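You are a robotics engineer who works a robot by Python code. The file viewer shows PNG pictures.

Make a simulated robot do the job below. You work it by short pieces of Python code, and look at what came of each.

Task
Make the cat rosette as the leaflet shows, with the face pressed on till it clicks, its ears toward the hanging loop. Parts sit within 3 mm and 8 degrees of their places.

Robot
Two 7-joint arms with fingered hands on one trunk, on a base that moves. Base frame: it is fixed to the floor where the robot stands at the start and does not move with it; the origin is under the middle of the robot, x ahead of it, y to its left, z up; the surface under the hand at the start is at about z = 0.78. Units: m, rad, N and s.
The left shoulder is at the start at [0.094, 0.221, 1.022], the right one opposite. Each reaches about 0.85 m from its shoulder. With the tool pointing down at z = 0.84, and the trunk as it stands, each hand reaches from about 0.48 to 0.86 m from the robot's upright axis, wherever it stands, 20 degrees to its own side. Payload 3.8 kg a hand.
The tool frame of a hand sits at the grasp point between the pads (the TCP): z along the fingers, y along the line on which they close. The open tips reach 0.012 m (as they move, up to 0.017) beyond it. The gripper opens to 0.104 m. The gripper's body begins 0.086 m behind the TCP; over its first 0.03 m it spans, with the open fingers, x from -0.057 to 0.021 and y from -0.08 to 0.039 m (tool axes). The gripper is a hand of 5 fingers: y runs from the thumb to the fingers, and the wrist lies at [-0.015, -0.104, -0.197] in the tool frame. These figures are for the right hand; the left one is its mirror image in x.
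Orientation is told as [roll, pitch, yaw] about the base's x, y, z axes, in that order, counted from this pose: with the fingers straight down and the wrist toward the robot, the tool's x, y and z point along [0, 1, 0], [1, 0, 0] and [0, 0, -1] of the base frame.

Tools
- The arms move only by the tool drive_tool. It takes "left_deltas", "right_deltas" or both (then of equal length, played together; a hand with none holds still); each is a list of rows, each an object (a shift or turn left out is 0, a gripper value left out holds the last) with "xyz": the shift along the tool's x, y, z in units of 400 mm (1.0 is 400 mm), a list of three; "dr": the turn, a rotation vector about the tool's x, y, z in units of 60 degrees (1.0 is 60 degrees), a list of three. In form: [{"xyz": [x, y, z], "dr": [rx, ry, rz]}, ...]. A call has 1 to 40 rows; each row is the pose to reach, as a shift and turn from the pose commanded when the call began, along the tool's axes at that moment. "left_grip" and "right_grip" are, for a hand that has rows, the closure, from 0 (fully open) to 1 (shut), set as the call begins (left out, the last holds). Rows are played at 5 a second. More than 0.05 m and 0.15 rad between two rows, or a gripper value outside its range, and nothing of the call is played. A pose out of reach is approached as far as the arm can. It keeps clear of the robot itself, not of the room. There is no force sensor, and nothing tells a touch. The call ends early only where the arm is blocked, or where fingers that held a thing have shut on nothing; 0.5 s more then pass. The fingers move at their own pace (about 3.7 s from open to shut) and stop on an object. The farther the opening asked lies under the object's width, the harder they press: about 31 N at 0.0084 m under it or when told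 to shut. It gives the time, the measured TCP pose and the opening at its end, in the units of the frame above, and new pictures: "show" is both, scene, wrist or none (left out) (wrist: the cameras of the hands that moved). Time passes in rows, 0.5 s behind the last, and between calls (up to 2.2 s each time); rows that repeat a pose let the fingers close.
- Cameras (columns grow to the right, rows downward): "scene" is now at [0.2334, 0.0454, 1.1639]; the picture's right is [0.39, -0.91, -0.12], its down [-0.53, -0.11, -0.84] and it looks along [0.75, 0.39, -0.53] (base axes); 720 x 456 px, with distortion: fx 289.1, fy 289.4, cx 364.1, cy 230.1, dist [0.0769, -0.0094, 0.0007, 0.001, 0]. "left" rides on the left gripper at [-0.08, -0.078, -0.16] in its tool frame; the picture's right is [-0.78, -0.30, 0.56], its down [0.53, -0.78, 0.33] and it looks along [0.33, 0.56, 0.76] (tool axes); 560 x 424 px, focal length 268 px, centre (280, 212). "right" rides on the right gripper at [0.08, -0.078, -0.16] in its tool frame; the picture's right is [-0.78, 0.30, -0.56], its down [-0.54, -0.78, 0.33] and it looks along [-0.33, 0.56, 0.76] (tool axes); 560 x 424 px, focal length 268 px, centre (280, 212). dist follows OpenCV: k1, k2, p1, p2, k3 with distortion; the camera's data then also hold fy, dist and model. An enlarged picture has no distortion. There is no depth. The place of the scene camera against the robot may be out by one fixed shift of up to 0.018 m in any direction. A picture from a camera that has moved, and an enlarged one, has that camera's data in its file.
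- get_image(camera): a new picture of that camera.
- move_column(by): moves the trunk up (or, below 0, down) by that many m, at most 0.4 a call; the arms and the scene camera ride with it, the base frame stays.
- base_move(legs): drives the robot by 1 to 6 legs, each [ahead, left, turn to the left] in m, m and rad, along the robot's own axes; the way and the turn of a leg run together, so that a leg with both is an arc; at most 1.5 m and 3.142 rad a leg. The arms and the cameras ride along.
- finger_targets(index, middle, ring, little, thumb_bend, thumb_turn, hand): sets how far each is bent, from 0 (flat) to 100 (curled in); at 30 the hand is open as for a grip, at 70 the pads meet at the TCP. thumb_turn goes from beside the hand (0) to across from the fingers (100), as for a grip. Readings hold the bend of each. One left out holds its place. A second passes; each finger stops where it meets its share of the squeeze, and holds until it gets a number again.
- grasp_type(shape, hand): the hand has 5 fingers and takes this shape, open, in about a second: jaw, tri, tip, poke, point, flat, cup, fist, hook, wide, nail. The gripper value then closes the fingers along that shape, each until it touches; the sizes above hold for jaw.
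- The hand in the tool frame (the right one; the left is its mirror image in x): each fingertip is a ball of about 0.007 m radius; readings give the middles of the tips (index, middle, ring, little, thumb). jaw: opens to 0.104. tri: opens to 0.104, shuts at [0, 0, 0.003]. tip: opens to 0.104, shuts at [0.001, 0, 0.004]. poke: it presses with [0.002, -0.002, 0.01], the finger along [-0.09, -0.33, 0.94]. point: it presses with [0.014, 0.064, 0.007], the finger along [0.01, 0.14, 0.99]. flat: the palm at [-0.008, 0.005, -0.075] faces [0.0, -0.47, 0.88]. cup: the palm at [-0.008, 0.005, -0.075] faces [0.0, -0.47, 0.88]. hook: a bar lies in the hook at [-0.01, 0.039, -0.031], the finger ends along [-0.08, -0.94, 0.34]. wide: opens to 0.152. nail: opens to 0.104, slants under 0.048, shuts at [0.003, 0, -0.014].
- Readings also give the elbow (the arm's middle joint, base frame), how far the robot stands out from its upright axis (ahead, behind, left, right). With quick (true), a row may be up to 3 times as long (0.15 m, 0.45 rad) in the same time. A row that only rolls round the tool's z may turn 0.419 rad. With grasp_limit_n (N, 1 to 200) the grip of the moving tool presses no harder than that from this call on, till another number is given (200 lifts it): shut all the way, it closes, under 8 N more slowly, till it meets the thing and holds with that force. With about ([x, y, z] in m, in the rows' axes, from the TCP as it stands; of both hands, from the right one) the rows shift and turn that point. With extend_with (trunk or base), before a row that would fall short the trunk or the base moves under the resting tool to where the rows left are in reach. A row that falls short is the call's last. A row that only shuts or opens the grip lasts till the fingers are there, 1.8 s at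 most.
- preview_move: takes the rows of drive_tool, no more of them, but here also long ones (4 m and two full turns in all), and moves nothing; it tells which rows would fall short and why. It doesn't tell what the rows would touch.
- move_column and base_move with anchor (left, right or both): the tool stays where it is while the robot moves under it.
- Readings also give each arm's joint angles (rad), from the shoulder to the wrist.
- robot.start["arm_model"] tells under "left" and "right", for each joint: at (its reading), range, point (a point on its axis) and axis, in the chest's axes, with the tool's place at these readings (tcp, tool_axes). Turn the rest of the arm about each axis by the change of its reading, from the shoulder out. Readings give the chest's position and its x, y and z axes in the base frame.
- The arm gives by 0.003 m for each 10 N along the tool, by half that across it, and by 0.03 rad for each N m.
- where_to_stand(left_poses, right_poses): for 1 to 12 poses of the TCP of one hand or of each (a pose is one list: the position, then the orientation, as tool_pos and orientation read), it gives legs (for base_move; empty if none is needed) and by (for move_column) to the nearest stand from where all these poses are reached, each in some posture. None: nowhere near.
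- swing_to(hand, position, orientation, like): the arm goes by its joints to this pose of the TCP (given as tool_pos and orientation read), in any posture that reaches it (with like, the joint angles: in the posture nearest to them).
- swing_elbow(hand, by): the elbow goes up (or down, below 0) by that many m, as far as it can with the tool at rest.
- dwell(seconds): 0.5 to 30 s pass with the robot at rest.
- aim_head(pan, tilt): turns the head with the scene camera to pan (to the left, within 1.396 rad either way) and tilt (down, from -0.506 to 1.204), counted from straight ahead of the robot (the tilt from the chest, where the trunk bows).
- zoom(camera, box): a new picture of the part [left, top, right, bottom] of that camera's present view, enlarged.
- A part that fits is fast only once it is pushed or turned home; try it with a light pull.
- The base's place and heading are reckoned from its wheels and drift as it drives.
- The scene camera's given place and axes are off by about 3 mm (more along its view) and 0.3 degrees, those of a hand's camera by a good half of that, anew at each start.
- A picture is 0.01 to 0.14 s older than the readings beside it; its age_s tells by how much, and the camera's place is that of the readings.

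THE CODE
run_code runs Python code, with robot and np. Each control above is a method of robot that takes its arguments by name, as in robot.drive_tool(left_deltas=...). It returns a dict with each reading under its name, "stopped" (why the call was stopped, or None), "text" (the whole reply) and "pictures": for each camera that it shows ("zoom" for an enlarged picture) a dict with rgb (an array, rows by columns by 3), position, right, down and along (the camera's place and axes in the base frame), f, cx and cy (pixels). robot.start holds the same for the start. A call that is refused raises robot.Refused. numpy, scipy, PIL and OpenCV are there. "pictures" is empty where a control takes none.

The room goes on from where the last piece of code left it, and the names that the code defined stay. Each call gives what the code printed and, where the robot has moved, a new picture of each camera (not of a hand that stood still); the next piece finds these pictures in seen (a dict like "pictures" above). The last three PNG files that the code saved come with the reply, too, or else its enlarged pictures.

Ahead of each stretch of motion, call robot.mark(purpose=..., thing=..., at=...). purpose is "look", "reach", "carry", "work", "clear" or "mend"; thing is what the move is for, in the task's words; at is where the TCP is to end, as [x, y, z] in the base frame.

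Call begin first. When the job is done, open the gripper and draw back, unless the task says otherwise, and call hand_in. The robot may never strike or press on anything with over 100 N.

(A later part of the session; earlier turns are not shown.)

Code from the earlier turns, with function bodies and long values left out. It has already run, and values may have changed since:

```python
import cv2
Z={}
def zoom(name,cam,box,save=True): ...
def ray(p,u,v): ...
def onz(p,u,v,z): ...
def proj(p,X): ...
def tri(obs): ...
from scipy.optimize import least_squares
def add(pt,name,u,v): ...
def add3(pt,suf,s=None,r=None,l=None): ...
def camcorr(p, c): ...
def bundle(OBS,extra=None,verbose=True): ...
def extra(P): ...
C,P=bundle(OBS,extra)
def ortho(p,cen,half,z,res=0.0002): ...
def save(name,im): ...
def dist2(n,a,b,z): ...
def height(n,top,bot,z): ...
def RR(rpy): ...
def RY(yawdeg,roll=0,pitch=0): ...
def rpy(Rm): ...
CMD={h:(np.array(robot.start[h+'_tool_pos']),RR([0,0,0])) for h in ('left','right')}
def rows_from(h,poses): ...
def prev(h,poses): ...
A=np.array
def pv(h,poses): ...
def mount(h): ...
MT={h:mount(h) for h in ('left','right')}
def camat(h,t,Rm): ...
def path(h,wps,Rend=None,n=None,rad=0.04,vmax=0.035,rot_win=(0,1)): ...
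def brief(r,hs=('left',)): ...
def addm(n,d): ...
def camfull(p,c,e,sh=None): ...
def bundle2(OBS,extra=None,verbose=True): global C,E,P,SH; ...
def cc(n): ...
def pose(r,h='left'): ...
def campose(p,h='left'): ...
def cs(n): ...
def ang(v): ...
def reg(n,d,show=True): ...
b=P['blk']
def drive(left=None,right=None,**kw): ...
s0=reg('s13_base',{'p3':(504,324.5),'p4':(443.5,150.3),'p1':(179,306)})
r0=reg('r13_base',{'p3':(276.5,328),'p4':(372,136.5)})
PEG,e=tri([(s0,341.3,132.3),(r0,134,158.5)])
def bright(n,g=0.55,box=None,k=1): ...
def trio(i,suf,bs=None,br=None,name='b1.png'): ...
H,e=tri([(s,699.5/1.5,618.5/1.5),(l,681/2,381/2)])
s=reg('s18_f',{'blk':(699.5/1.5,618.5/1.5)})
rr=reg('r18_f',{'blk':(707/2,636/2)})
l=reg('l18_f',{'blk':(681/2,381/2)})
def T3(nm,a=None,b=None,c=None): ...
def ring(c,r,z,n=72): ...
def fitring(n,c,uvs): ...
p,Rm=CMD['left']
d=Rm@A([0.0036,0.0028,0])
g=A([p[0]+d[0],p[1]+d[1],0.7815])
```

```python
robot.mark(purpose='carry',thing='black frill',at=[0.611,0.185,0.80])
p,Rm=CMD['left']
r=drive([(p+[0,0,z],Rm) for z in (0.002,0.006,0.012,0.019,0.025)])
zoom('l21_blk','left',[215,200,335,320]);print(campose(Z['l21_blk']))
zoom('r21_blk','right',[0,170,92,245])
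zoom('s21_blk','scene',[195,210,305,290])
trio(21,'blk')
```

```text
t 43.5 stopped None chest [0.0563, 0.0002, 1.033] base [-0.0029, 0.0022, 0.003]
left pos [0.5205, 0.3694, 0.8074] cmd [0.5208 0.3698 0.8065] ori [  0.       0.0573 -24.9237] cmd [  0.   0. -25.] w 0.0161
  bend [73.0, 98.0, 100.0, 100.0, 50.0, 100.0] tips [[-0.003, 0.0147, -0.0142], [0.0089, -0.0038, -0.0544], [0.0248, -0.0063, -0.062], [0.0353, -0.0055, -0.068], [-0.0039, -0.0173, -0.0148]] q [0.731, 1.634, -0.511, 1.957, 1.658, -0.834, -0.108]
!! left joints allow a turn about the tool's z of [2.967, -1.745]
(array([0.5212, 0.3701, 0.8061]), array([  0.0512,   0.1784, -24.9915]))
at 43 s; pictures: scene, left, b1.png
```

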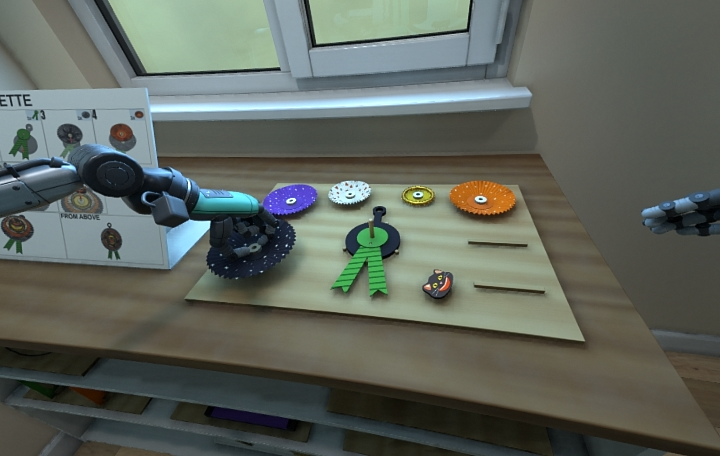

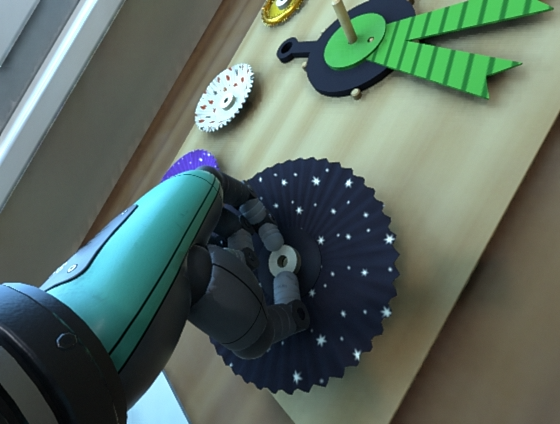

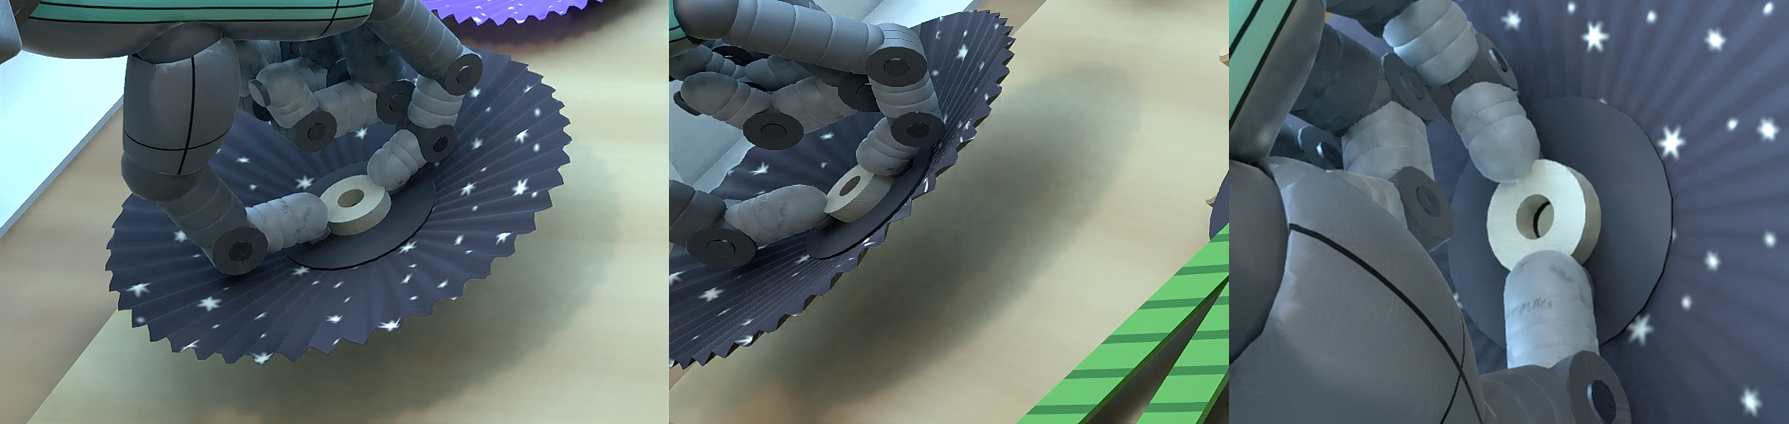

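```python
p,Rm=CMD['left']
tgt=A([0.6125,0.1837,0.840])
r=drive(path('left',[[p[0]+0.005,p[1]-0.01,0.858],tgt+[-0.002,0.004,0.017],tgt],n=14,rad=0.03))
def pegshots(i,suf):
    zoom(f'l{i}_{suf}','left',[215,200,335,320]);print(campose(Z[f'l{i}_{suf}']))
    zoom(f'r{i}_{suf}','right',[80,148,175,230])
    zoom(f's{i}_{suf}','scene',[335,198,412,272])
pegshots(22,'blk')
```

```text
t 46.9 stopped None chest [0.0564, 0.0002, 1.0327] base [-0.0029, 0.0022, 0.003]
left pos [0.612, 0.1829, 0.8407] cmd [0.6125 0.1837 0.84  ] ori [  0.       0.1719 -24.9237] cmd [  0.   0. -25.] w 0.0156
  bend [73.0, 98.0, 100.0, 100.0, 50.0, 100.0] tips [[-0.0023, 0.0139, -0.013], [0.0089, -0.0038, -0.0544], [0.0255, -0.0061, -0.063], [0.0353, -0.0055, -0.068], [-0.0035, -0.0168, -0.0147]] q [1.232, 0.817, -0.707, 1.81, 1.035, -1.379, 0.269]
!! left joints allow a turn about the tool's z of [2.094, -3.142]
(array([0.6114, 0.1834, 0.8387]), array([  0.1273,   0.2463, -25.09  ]))
at 47 s; pictures: scene, left, 300_zoom.png, 301_zoom.png, 302_zoom.png
```

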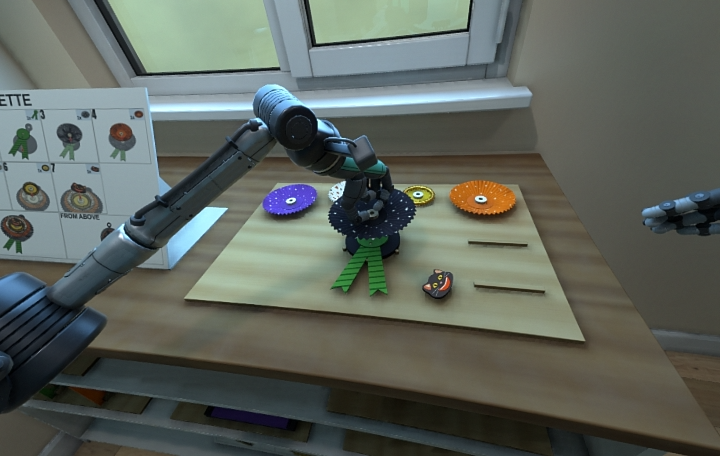

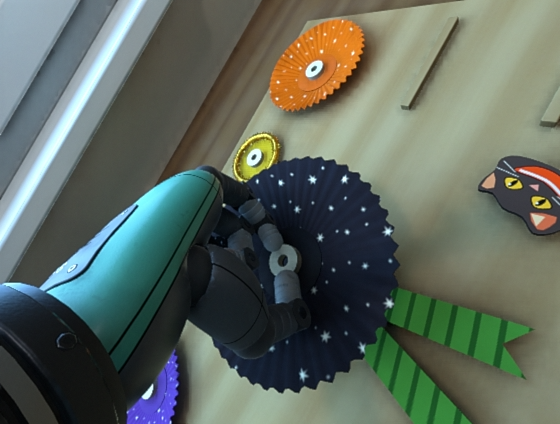

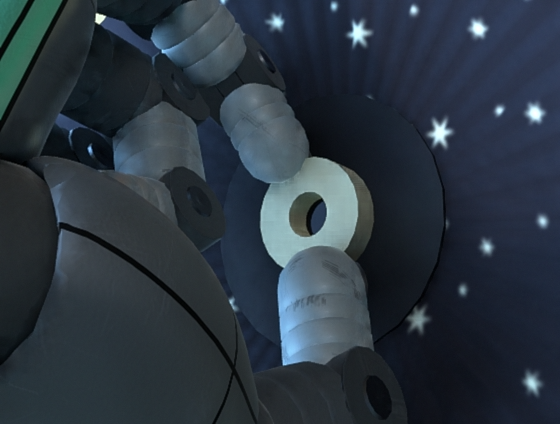

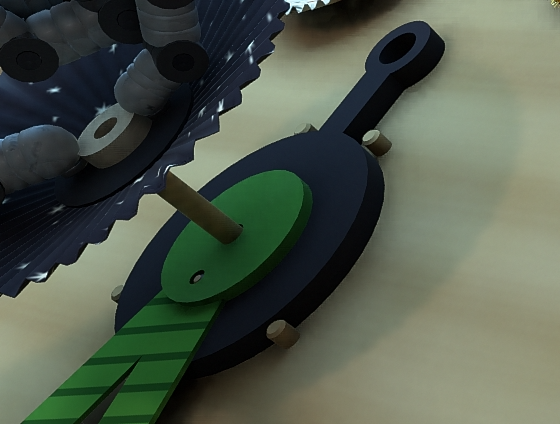

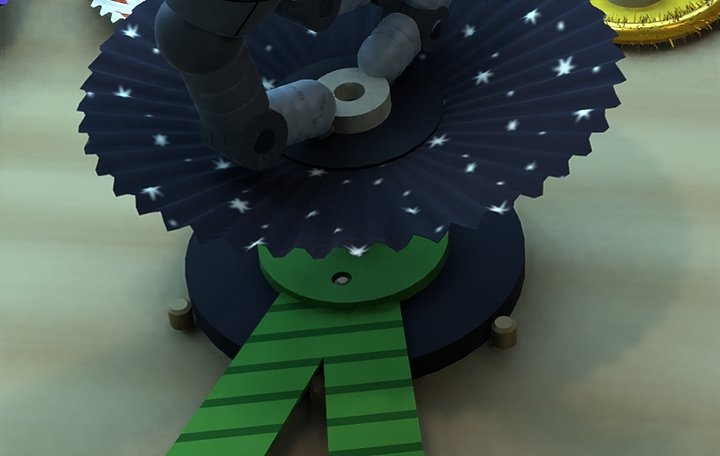

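```python
def grad(im):
    g=cv2.GaussianBlur(np.log(im.astype(np.float32).mean(2)+8),(0,0),1.0)
    return np.hypot(cv2.Sobel(g,cv2.CV_32F,1,0),cv2.Sobel(g,cv2.CV_32F,0,1))
def shift(ref,n,uvs,h=18,m=12):
    a,b_=grad(Z[ref]['rgb']),grad(Z[n]['rgb']);out=[]
    for u,v in uvs:
        u,v=int(u),int(v)
        c=cv2.matchTemplate(b_[v-h-m:v+h+m,u-h-m:u+h+m],a[v-h:v+h,u-h:u+h],cv2.TM_CCOEFF_NORMED)
        j,i=np.unravel_index(c.argmax(),c.shape)
        if 0<i<2*m and 0<j<2*m:
            dx=0.5*(c[j,i-1]-c[j,i+1])/(c[j,i-1]-2*c[j,i]+c[j,i+1]);dy=0.5*(c[j-1,i]-c[j+1,i])/(c[j-1,i]-2*c[j,i]+c[j+1,i])
            out.append((i+dx-m,j+dy-m,c.max()))
    out=A(out);print(n,out.round(2).tolist());return out[out[:,2]>0.6,:2].mean(0)
SREF,RREF=s0,r0
def overlay(q,im,X,radii=(0.0044,0.011),h=60,k=5,g=0.6):
    c=proj(q,X)[0];u,v=int(c[0]),int(c[1])
    big=cv2.copyMakeBorder(im,h,h,h,h,cv2.BORDER_CONSTANT)[v:v+2*h,u:u+2*h]
    big=cv2.resize((np.clip((big/255.)**g*1.1,0,1)*255).astype(np.uint8),None,fx=k,fy=k,interpolation=cv2.INTER_CUBIC)
    for r_ in radii:
        for x,y in proj(q,ring(X,r_,X[2],24)):
            cv2.circle(big,(int(round((x-u+h+0.5)*k-0.5)),int(round((y-v+h+0.5)*k-0.5))),1,(255,0,0),-1)
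    return big
def pegcams(i,suf):
    ds=shift('s13_base',f's{i}_{suf}',[(504,334),(179,315)]);dr=shift('r13_base',f'r{i}_{suf}',[(284,335),(378,142),(398,47)])
    s=dict(SREF);s['cx']+=ds[0];s['cy']+=ds[1];rr=dict(RREF);rr['cx']+=dr[0];rr['cy']+=dr[1]
    return s,rr
def holeerr(i,suf,a,b_):
    s,rr=pegcams(i,suf)
    X,e=tri([(s,*a),(rr,*b_)]);print('hole',X,e,'err mm',(X-PEG)*1000)
    save('b1.png',np.hstack([overlay(s,Z[f's{i}_{suf}']['rgb'],X),overlay(rr,Z[f'r{i}_{suf}']['rgb'],X)]))
    return X-PEG
err=holeerr(22,'blk',(349.3,91.3),(104.7,127.5))
save('b2.png',np.hstack([overlay(SREF,Z['s13_base']['rgb'],PEG,(0.0028,)),overlay(RREF,Z['r13_base']['rgb'],PEG,(0.0028,))]))
```

```text
s22_blk [[-0.02, -1.21, 0.89], [-0.46, -1.4, 0.83]]
r22_blk [[-0.55, 0.09, 0.96], [-0.67, 0.08, 0.96], [-0.77, 0.07, 0.99]]
hole [0.6107 0.179  0.8521] [0.22, 0.22] err mm [ 1.6395 -2.9718 13.1783]
at 47 s; pictures: b1.png, b2.png
```

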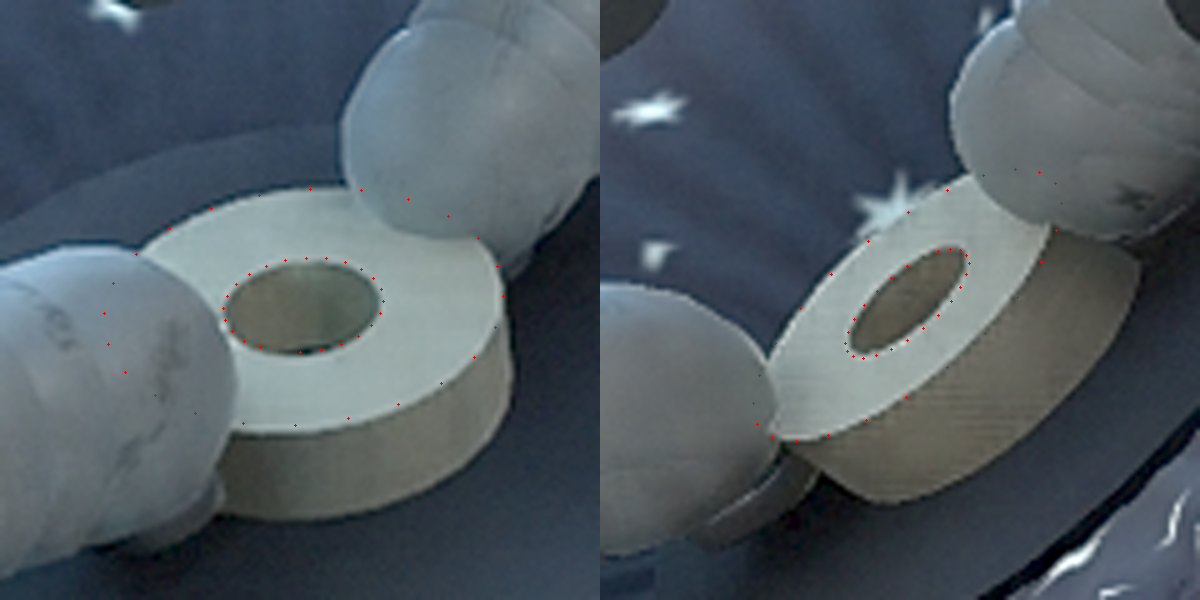

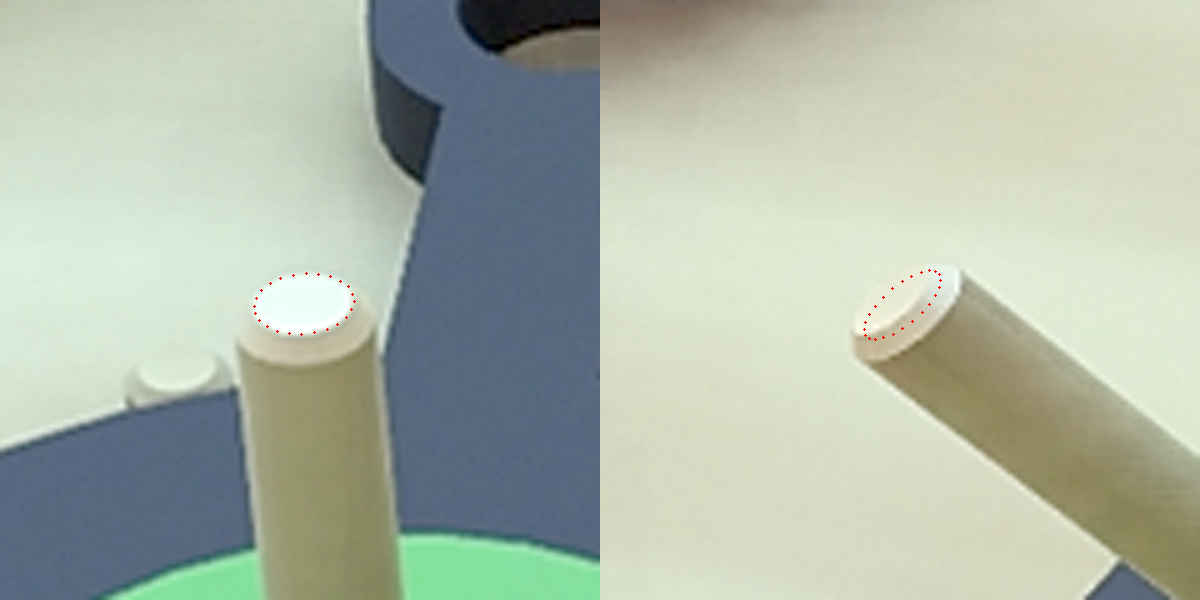

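```python
PEG,e=tri([(SREF,341.3,132.3),(RREF,132.7,157.9)]);print(PEG,e)
err=holeerr(22,'blk',(349.3,91.5),(104.5,127.2))
p,Rm=CMD['left']
r=drive(path('left',[p+[-err[0],-err[1],-0.0025]],n=3))
pegshots(23,'blk')
```

```text
[0.6089 0.1819 0.8393] [0.14, 0.14]
s22_blk [[-0.02, -1.21, 0.89], [-0.46, -1.4, 0.83]]
r22_blk [[-0.55, 0.09, 0.96], [-0.67, 0.08, 0.96], [-0.77, 0.07, 0.99]]
hole [0.6107 0.179  0.8522] [0.29, 0.29] err mm [ 1.8064 -2.9057 12.9045]
t 47.8 stopped None chest [0.0565, 0.0001, 1.0327] base [-0.0029, 0.0022, 0.003]
left pos [0.6107, 0.186, 0.8369] cmd [0.6107 0.1866 0.8375] ori [  0.       0.1719 -24.9237] cmd [  0.   0. -25.] w 0.0156
  bend [73.0, 98.0, 100.0, 100.0, 50.0, 100.0] tips [[-0.0023, 0.0139, -0.013], [0.0089, -0.0038, -0.0544], [0.0255, -0.0061, -0.063], [0.0353, -0.0055, -0.068], [-0.0035, -0.0168, -0.0147]] q [1.218, 0.827, -0.702, 1.817, 1.038, -1.37, 0.265]
!! left joints allow a turn about the tool's z of [2.094, -3.142]
(array([0.6107, 0.1856, 0.8363]), array([  0.0542,   0.2377, -25.1224]))
at 48 s; pictures: scene, left, b1.png
```

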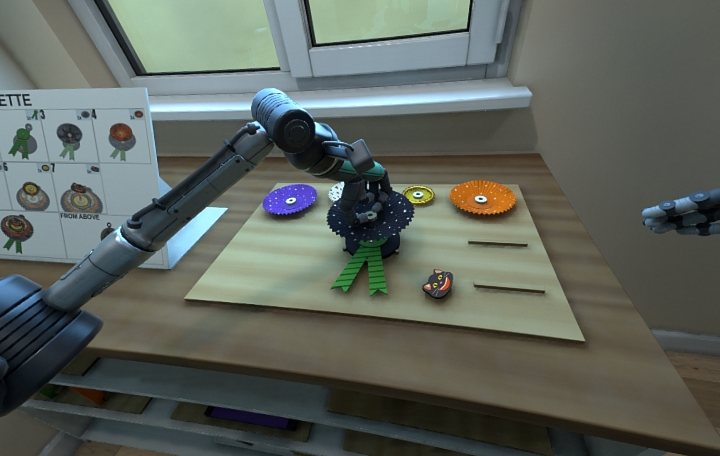

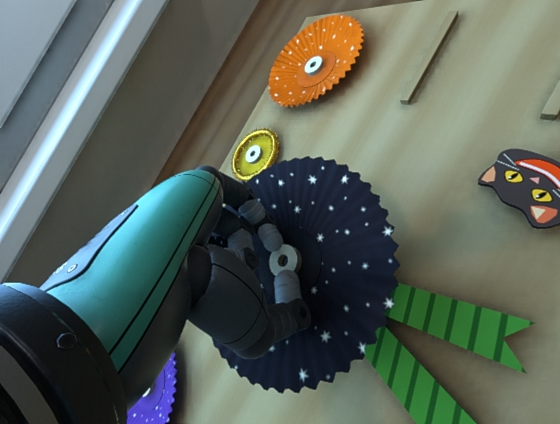

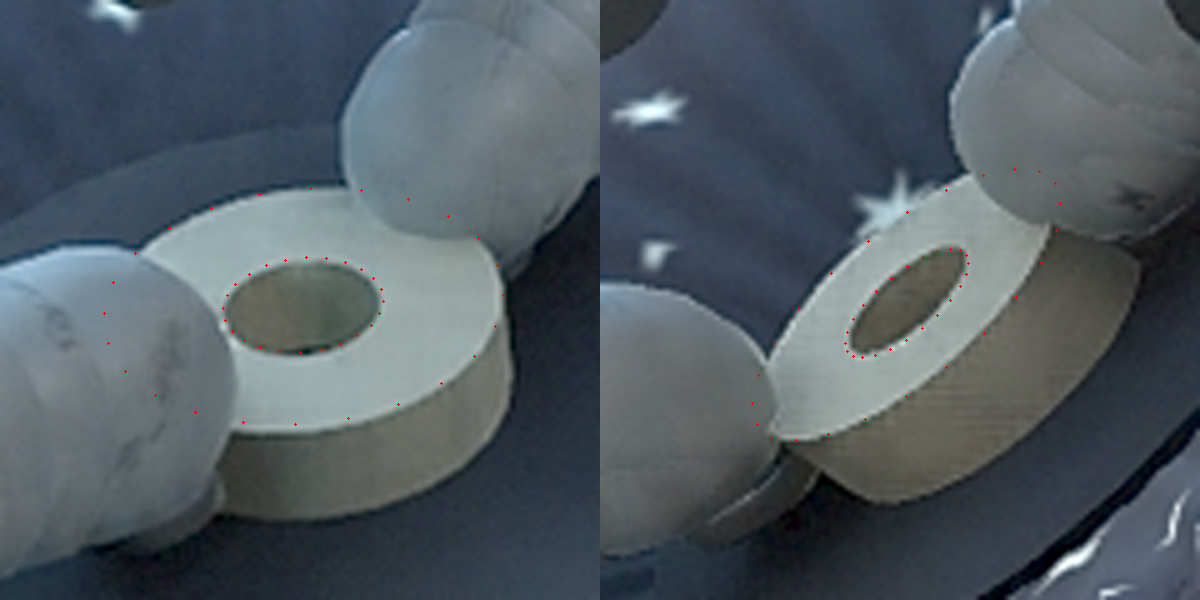

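```python
a=A([349.3,91.5]);b_=A([104.5,127.2])
a2=a+shift('s22_blk','s23_blk',[a],h=30,m=25);b2=b_+shift('r22_blk','r23_blk',[b_],h=25,m=25)
err=holeerr(23,'blk',a2,b2)
```

```text
s23_blk [[-9.89, 12.26, 0.97]]
r23_blk [[1.65, 9.62, 0.97]]
s23_blk [[-0.23, -1.29, 0.9], [-0.58, -1.43, 0.82]]
r23_blk [[-0.54, 0.05, 0.96], [-0.63, 0.09, 0.96], [-0.78, 0.05, 0.99]]
hole [0.6091 0.1816 0.8489] [0.33, 0.33] err mm [ 0.1466 -0.3236  9.6015]
at 48 s; pictures: b1.png
```

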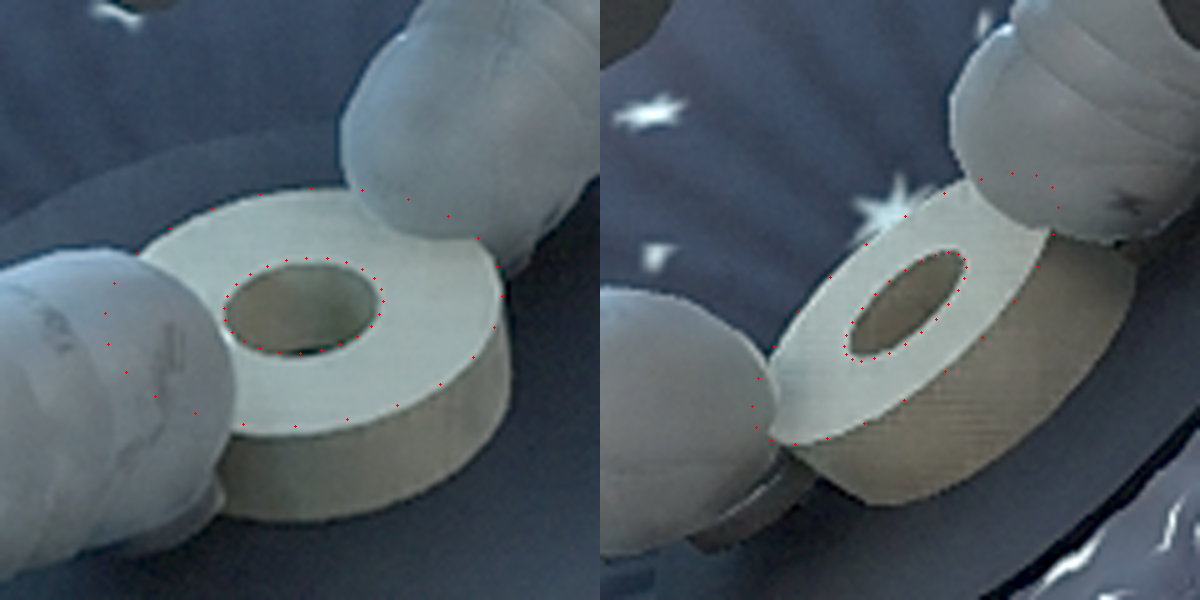

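```python
p,Rm=CMD['left']
r=drive([(p+[0,0.0002,-z],Rm) for z in (0.002,0.004,0.007,0.011,0.015,0.018)])
pegshots(24,'blk')
trio(24,'blk',[180,20,520,280],[30,60,290,280])
```

```text
t 49.9 stopped None chest [0.0565, 0.0001, 1.0327] base [-0.0029, 0.0022, 0.003]
left pos [0.6089, 0.1863, 0.8204] cmd [0.6107 0.1868 0.8195] ori [  0.       0.1719 -24.9237] cmd [  0.   0. -25.] w 0.016
  bend [73.0, 98.0, 100.0, 100.0, 50.0, 100.0] tips [[-0.0023, 0.0139, -0.013], [0.0089, -0.0038, -0.0544], [0.0255, -0.0061, -0.063], [0.0353, -0.0055, -0.068], [-0.0036, -0.0166, -0.0154]] q [1.183, 0.836, -0.709, 1.822, 1.021, -1.335, 0.264]
!! left joints allow a turn about the tool's z of [2.094, -3.142]
(array([0.6102, 0.1862, 0.8211]), array([  0.0726,   0.1499, -25.062 ]))
at 50 s; pictures: scene, left, b1.png
```

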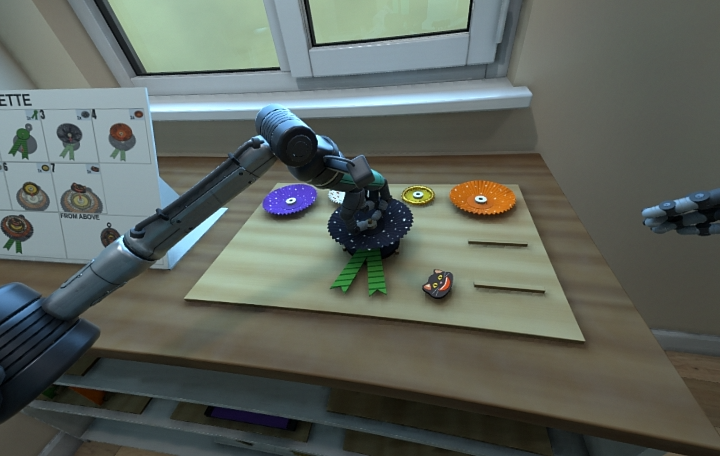

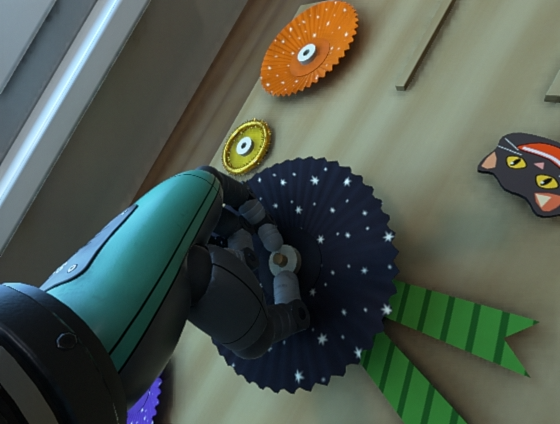

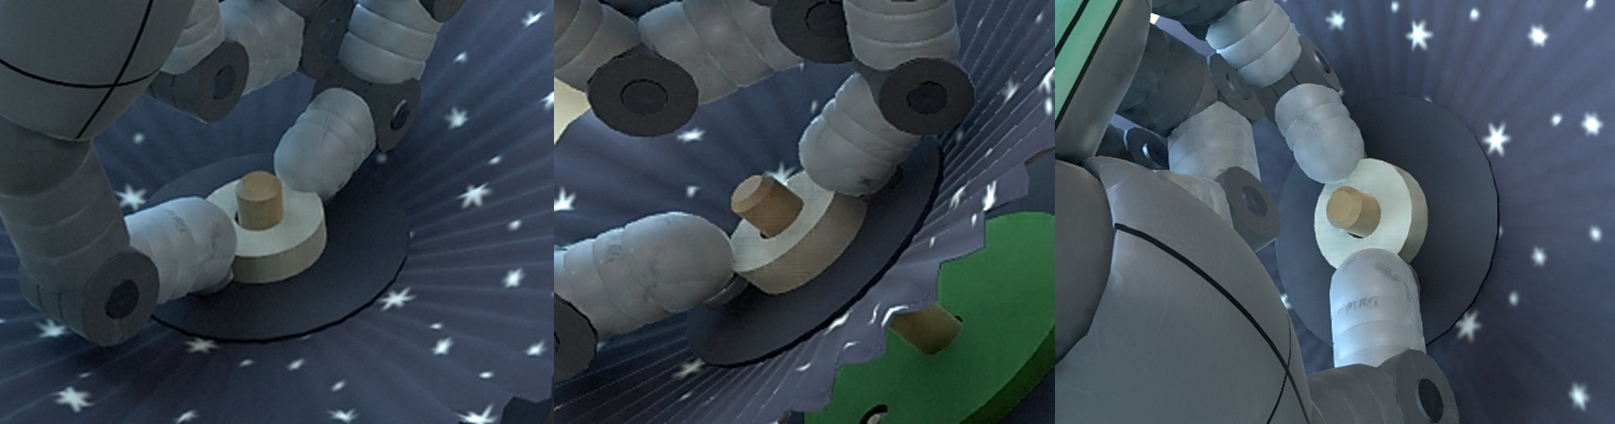

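```python
s=dict(SREF);s['cy']-=1.3;s['cx']-=0.4;rr=dict(RREF);rr['cx']-=0.65
l=cc('l24_blk');uv=proj(l,PEG)[0];l['cx']+=1340-1055-uv[0];l['cy']+=207-uv[1]
X,e=tri([(s,318.6,70.3),(rr,77.2,109.8),(l,1254-1055,200)]);print(Rm.T@(X-PEG)*1000,e,uv)
```

```text
[  5.525   -0.3089 -18.8368] [0.41, 0.13, 0.37] [292.1952 206.2537]
at 50 s; pictures: none, as the robot has not moved
```

```python
p,Rm=CMD['left']
r=drive(path('left',[p+[0,0,-0.024]],n=6))
pegshots(25,'blk')
trio(25,'blk',[150,60,570,380],[40,80,380,360])
```

```text
t 51.5 stopped None chest [0.0563, 0.0002, 1.0327] base [-0.0029, 0.0022, 0.003]
left pos [0.6114, 0.188, 0.7971] cmd [0.6107 0.1868 0.7955] ori [  0.       0.1719 -24.9237] cmd [  0.   0. -25.] w 0.0161
  bend [73.0, 98.0, 100.0, 100.0, 50.0, 100.0] tips [[-0.0023, 0.0139, -0.013], [0.0089, -0.0038, -0.0544], [0.0255, -0.0061, -0.063], [0.0353, -0.0055, -0.068], [-0.0036, -0.0166, -0.0154]] q [1.138, 0.84, -0.719, 1.813, 0.995, -1.285, 0.258]
!! left joints allow a turn about the tool's z of [2.094, -2.967]
(array([0.6103, 0.1871, 0.7962]), array([  0.0997,   0.2816, -25.0197]))
at 52 s; pictures: scene, left, b1.png
```

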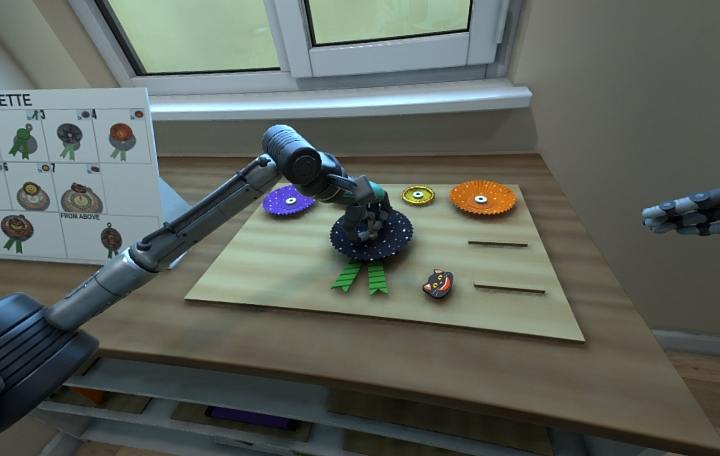

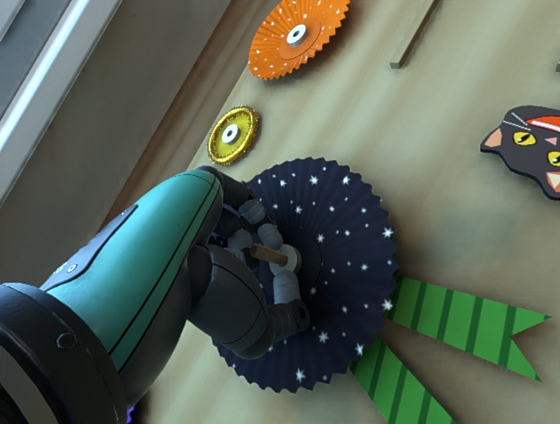

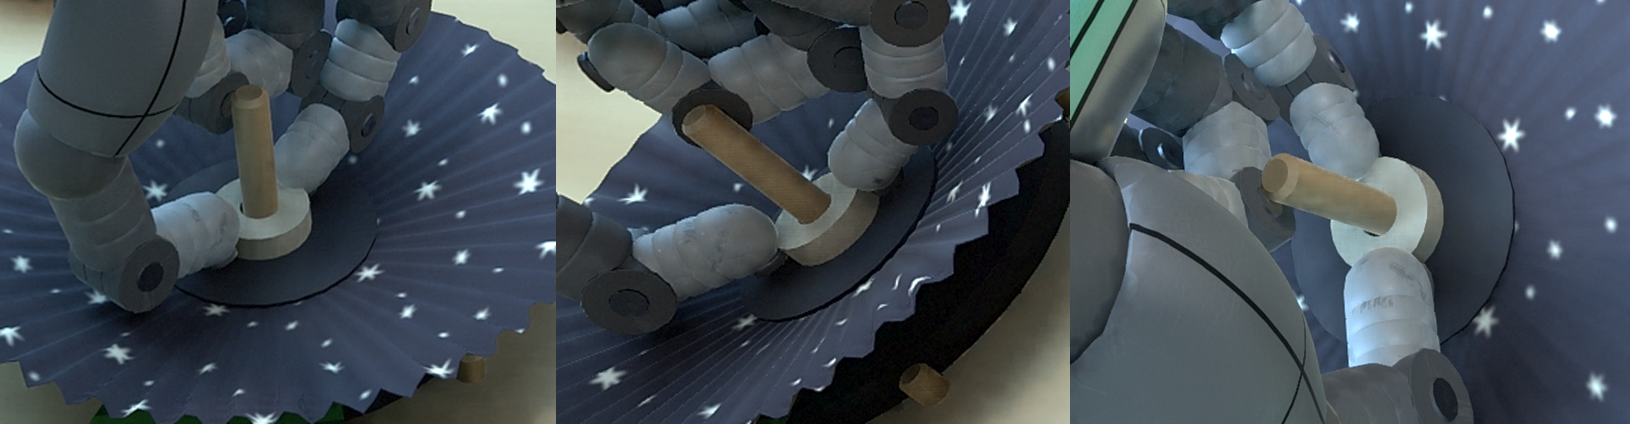

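```python
p,Rm=CMD['left']
o=P['org'];g=A([o[0]+0.002,o[1]+0.005,0.803])
pl=path('left',[[p[0],p[1],0.868],[g[0],g[1],0.85],g],RY(-22),n=19,rad=0.028,rot_win=(0.25,0.85))
t=pv('left',pl+[(g+[0,0,-0.023],RY(-22))]);print(t)
if t.startswith('every'):
    robot.mark(purpose='clear',thing='black frill',at=[float(p[0]),float(p[1]),0.85])
    r=drive([(p,Rm)],left_grip=0.72)
    robot.mark(purpose='reach',thing='orange frill',at=[float(g[0]),float(g[1]),0.783])
    r=drive(pl)
    zoom('l26_org','left',[215,200,335,320]);print(campose(Z['l26_org']))
    zoom('r26_org','right',[200,100,285,165])
    zoom('s26_org','scene',[445,165,525,220])
```

```text
every row is in reach
t 53.0 stopped None chest [0.0564, 0.0001, 1.0327] base [-0.0029, 0.0022, 0.003]
left pos [0.6115, 0.1878, 0.7971] cmd [0.6107 0.1868 0.7955] ori [  0.       0.1719 -24.9237] cmd [  0.   0. -25.] w 0.0283
  bend [70.0, 93.0, 96.0, 97.0, 50.0, 100.0] tips [[-0.002, 0.0206, -0.0131], [0.0091, -0.0041, -0.0484], [0.0242, -0.008, -0.0569], [0.0373, -0.0057, -0.064], [-0.0019, -0.0233, -0.0143]] q [1.138, 0.84, -0.719, 1.813, 0.995, -1.285, 0.258]
!! left joints allow a turn about the tool's z of [2.094, -2.967]
t 57.1 stopped None chest [0.0563, 0.0002, 1.0332] base [-0.0029, 0.0022, 0.003]
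left pos [0.7715, 0.0093, 0.8036] cmd [0.7714 0.0089 0.803 ] ori [  0.1146   0.     -22.0016] cmd [  0.   0. -22.] w 0.0285
  bend [70.0, 93.0, 95.0, 96.0, 50.0, 100.0] tips [[-0.002, 0.0206, -0.0131], [0.0095, -0.0038, -0.047], [0.024, -0.0067, -0.0558], [0.0372, -0.0077, -0.0623], [-0.0019, -0.0233, -0.0143]] q [1.62, 0.002, -0.902, 0.648, 0.801, -1.094, 0.127]
!! left joints allow a turn about the tool's z of [0.349, -0.698]
(array([0.7703, 0.0089, 0.8029]), array([  0.1996,   0.0674, -22.146 ]))
at 57 s; pictures: scene, left, 322_zoom.png, 323_zoom.png, 324_zoom.png
```

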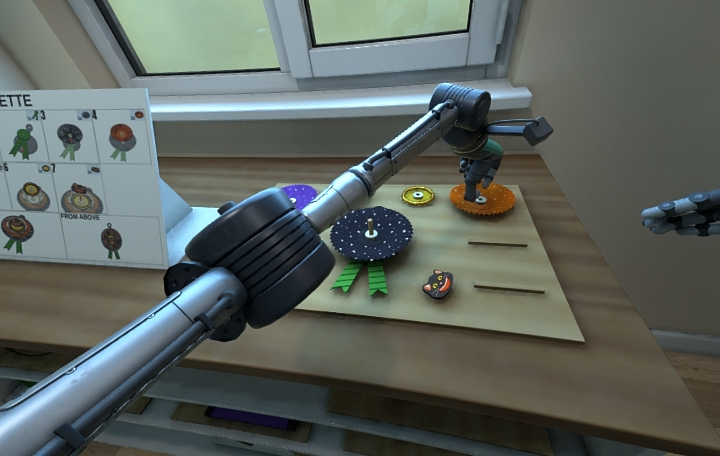

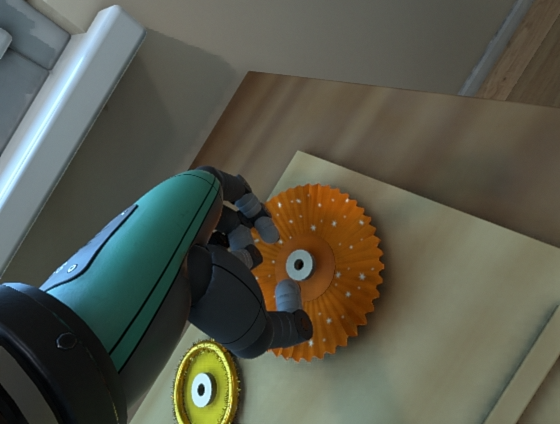

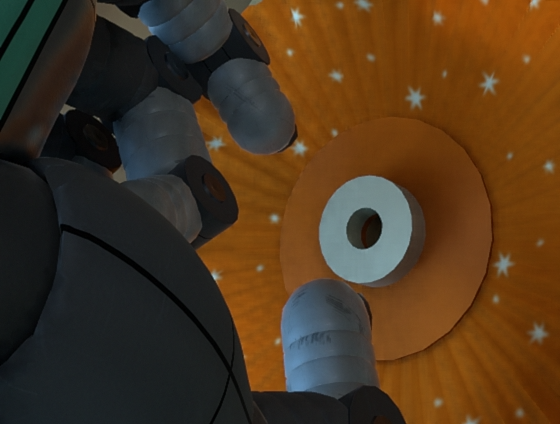

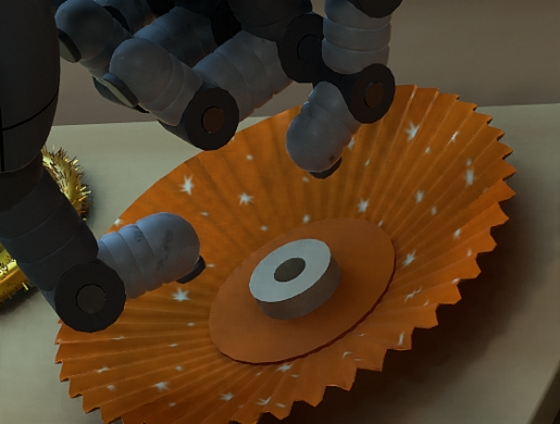

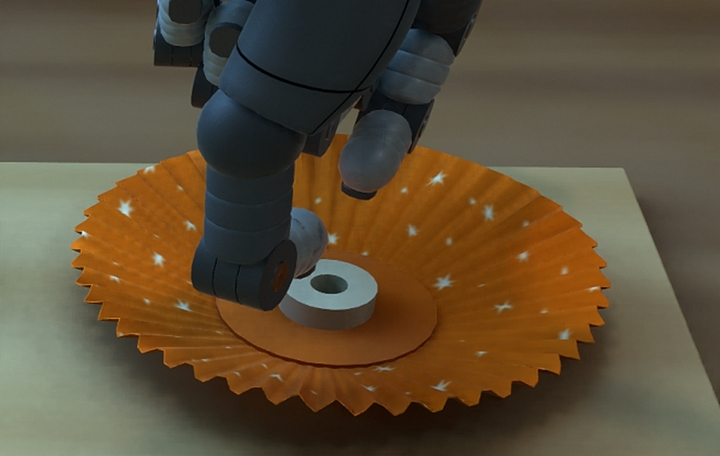

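```python
def toolcam(n):
    M=MT['left'][1];q=dict(Z[n]);q['position']=A([-0.08,-0.078,-0.16]);q['right'],q['down'],q['along']=M[:,0],M[:,1],M[:,2]
    return camcorr(q,C['l'])
HUBT=onz(toolcam('l21_blk'),307.5,215,-0.0117);print('held',HUBT,'preclose',onz(toolcam('l19_blk'),307.5,221,-0.0117))
h=onz(toolcam('l26_org'),364.3,228.7,0.8033-0.7957);print('now',h)
s=reg('s26_org',{'org':(329,284)});rr=reg('r26_org',{'org':(289.5,269.5)})
p,Rm=CMD['left']
X,e=tri([(s,369,163),(rr,313,146)]);print('index ball',Rm.T@(X-P['org'])*1000,e)
X,e=tri([(s,295,239),(rr,169,245)]);print('thumb ball',Rm.T@(X-P['org'])*1000,e)
d=Rm@A([h[0]-HUBT[0],h[1]-HUBT[1]+0.0005,0]);print(d)
assert np.linalg.norm(d)<0.004
g=A([p[0]+d[0],p[1]+d[1],0.7825])
r=drive(path('left',[g+[0,0,0.010],g],n=5))
zoom('l27_org','left',[215,200,335,320]);print(campose(Z['l27_org']))
zoom('r27_org','right',[200,100,285,165])
zoom('s27_org','scene',[445,165,525,220])
trio(27,'org')
```

```text
held [-0.0035  0.0007 -0.0117] preclose [-0.0031 -0.0004 -0.0117]
now [-0.005   0.0009  0.0076]
s26_org res [[0.8, 0.7]]
r26_org res [[-2.0, -3.7]]
index ball [  2.5778  21.025  -21.6151] [0.54, 0.54]
thumb ball [  2.4456 -21.5539 -23.6942] [0.02, 0.02]
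[ 0.0001 -0.0017  0.    ]
t 58.6 stopped None chest [0.0541, 0.0003, 1.0344] base [-0.0029, 0.0022, 0.003]
left pos [0.7697, 0.0055, 0.7869] cmd [0.7715 0.0072 0.7825] ori [  0.1719   0.     -22.1735] cmd [  0.   0. -22.] w 0.0302
  bend [71.0, 93.0, 95.0, 96.0, 50.0, 100.0] tips [[-0.0026, 0.0232, -0.0139], [0.0095, -0.0038, -0.047], [0.024, -0.0067, -0.0558], [0.0372, -0.0077, -0.0623], [-0.0019, -0.0233, -0.0143]] q [1.593, -0.009, -0.906, 0.628, 0.789, -1.059, 0.122]
!! left joints allow a turn about the tool's z of [0.175, -0.698]
(array([0.7704, 0.0073, 0.7858]), array([  0.2406,   0.0836, -22.1235]))
at 59 s; pictures: scene, left, b1.png
```

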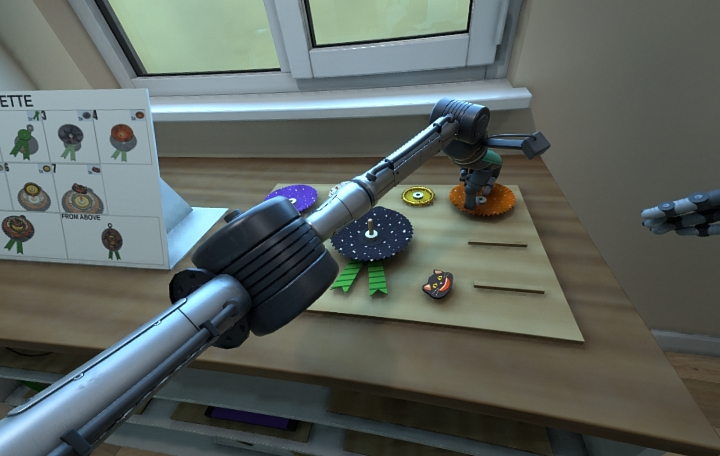

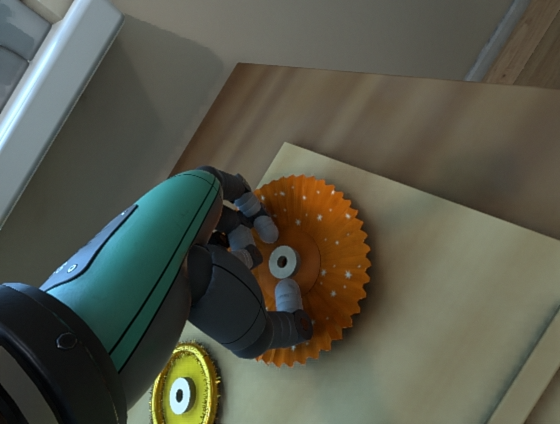

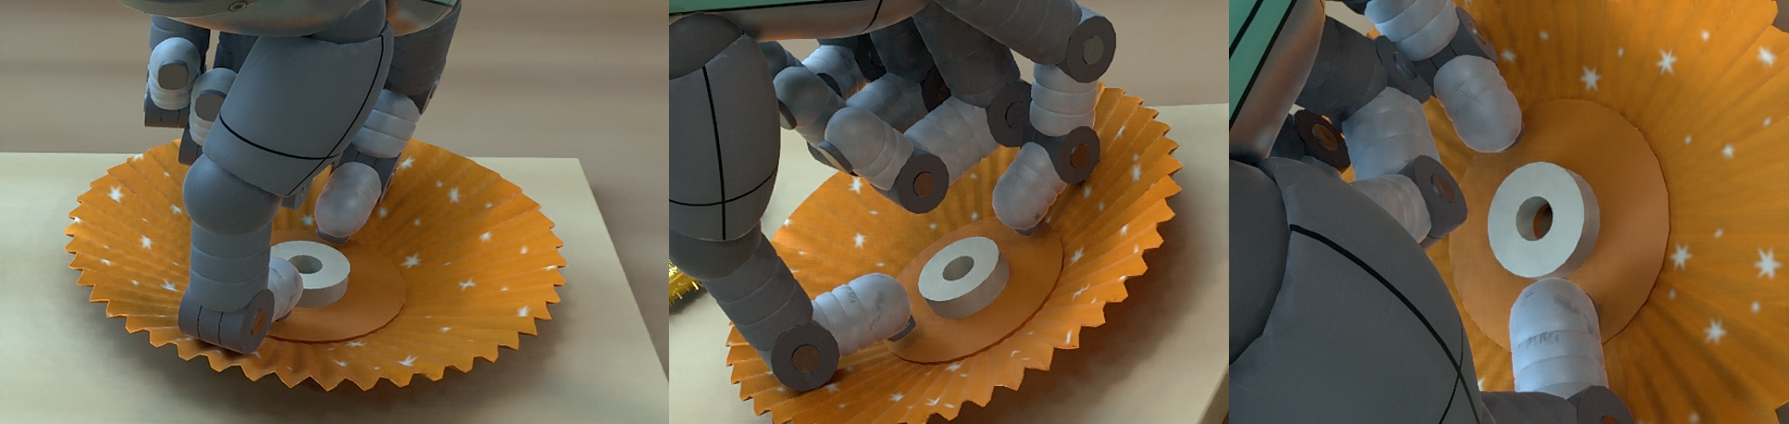

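```python
r=drive([CMD['left']],left_grip=1.0,grasp_limit_n=4)
zoom('l28_org','left',[215,200,335,320]);print(campose(Z['l28_org']))
zoom('r28_org','right',[200,100,285,165])
zoom('s28_org','scene',[445,165,525,220])
trio(28,'org',[150,150,480,400],[80,130,440,410])
```

```text
t 59.9 stopped None chest [0.0544, 0.0004, 1.0343] base [-0.0029, 0.0022, 0.003]
left pos [0.7703, 0.0073, 0.7853] cmd [0.7715 0.0072 0.7825] ori [  0.1719   0.     -22.1735] cmd [  0.   0. -22.] w 0.0159
  bend [73.0, 95.0, 97.0, 98.0, 50.0, 100.0] tips [[-0.003, 0.0138, -0.0129], [0.0095, -0.0038, -0.0508], [0.0249, -0.0068, -0.0584], [0.0359, -0.0083, -0.0654], [-0.003, -0.0158, -0.0151]] q [1.592, -0.007, -0.906, 0.632, 0.789, -1.059, 0.124]
!! left joints allow a turn about the tool's z of [0.175, -0.698]
(array([0.769 , 0.0076, 0.7838]), array([  0.28  ,   0.083 , -22.1732]))
at 60 s; pictures: scene, left, b1.png
```

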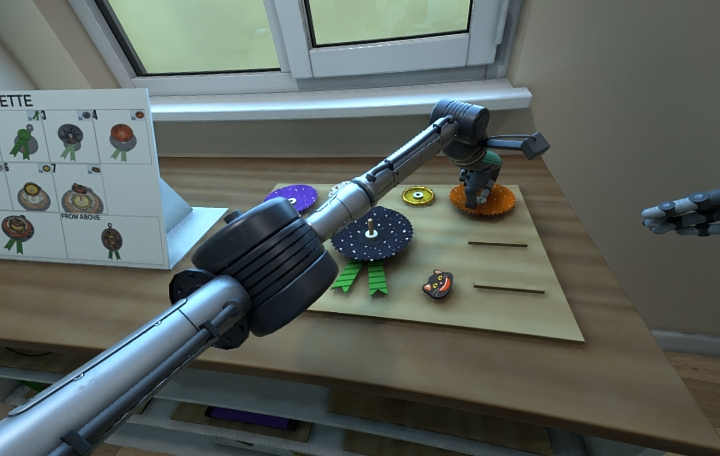

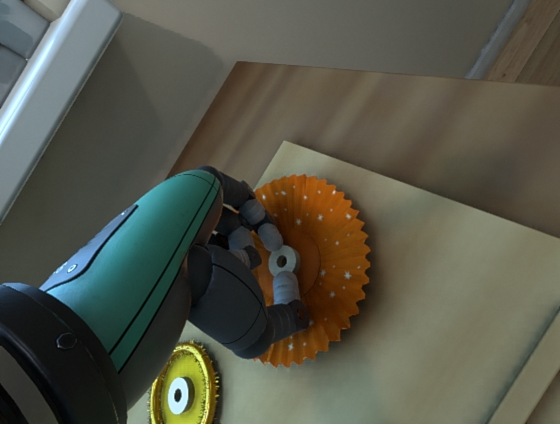

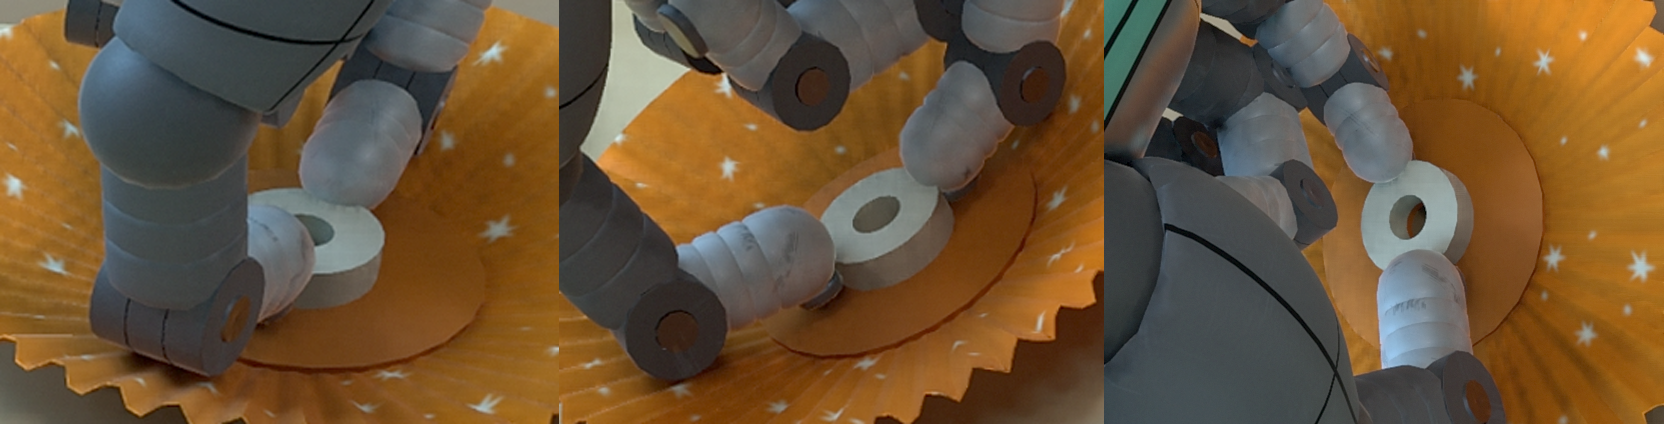

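```python
zoom('r28_base','right',[80,148,175,230])
zoom('s28_base','scene',[335,198,412,272])
zoom('s28_wide','scene',[320,190,470,310])
zoom('r28_wide','right',[40,150,190,290])
save('b1.png',np.hstack([Z['r28_base']['rgb'],Z['r28_wide']['rgb']]));save('b2.png',np.hstack([Z['s28_base']['rgb'],Z['s28_wide']['rgb']]))
```

```text
at 60 s; pictures: b1.png, b2.png
```

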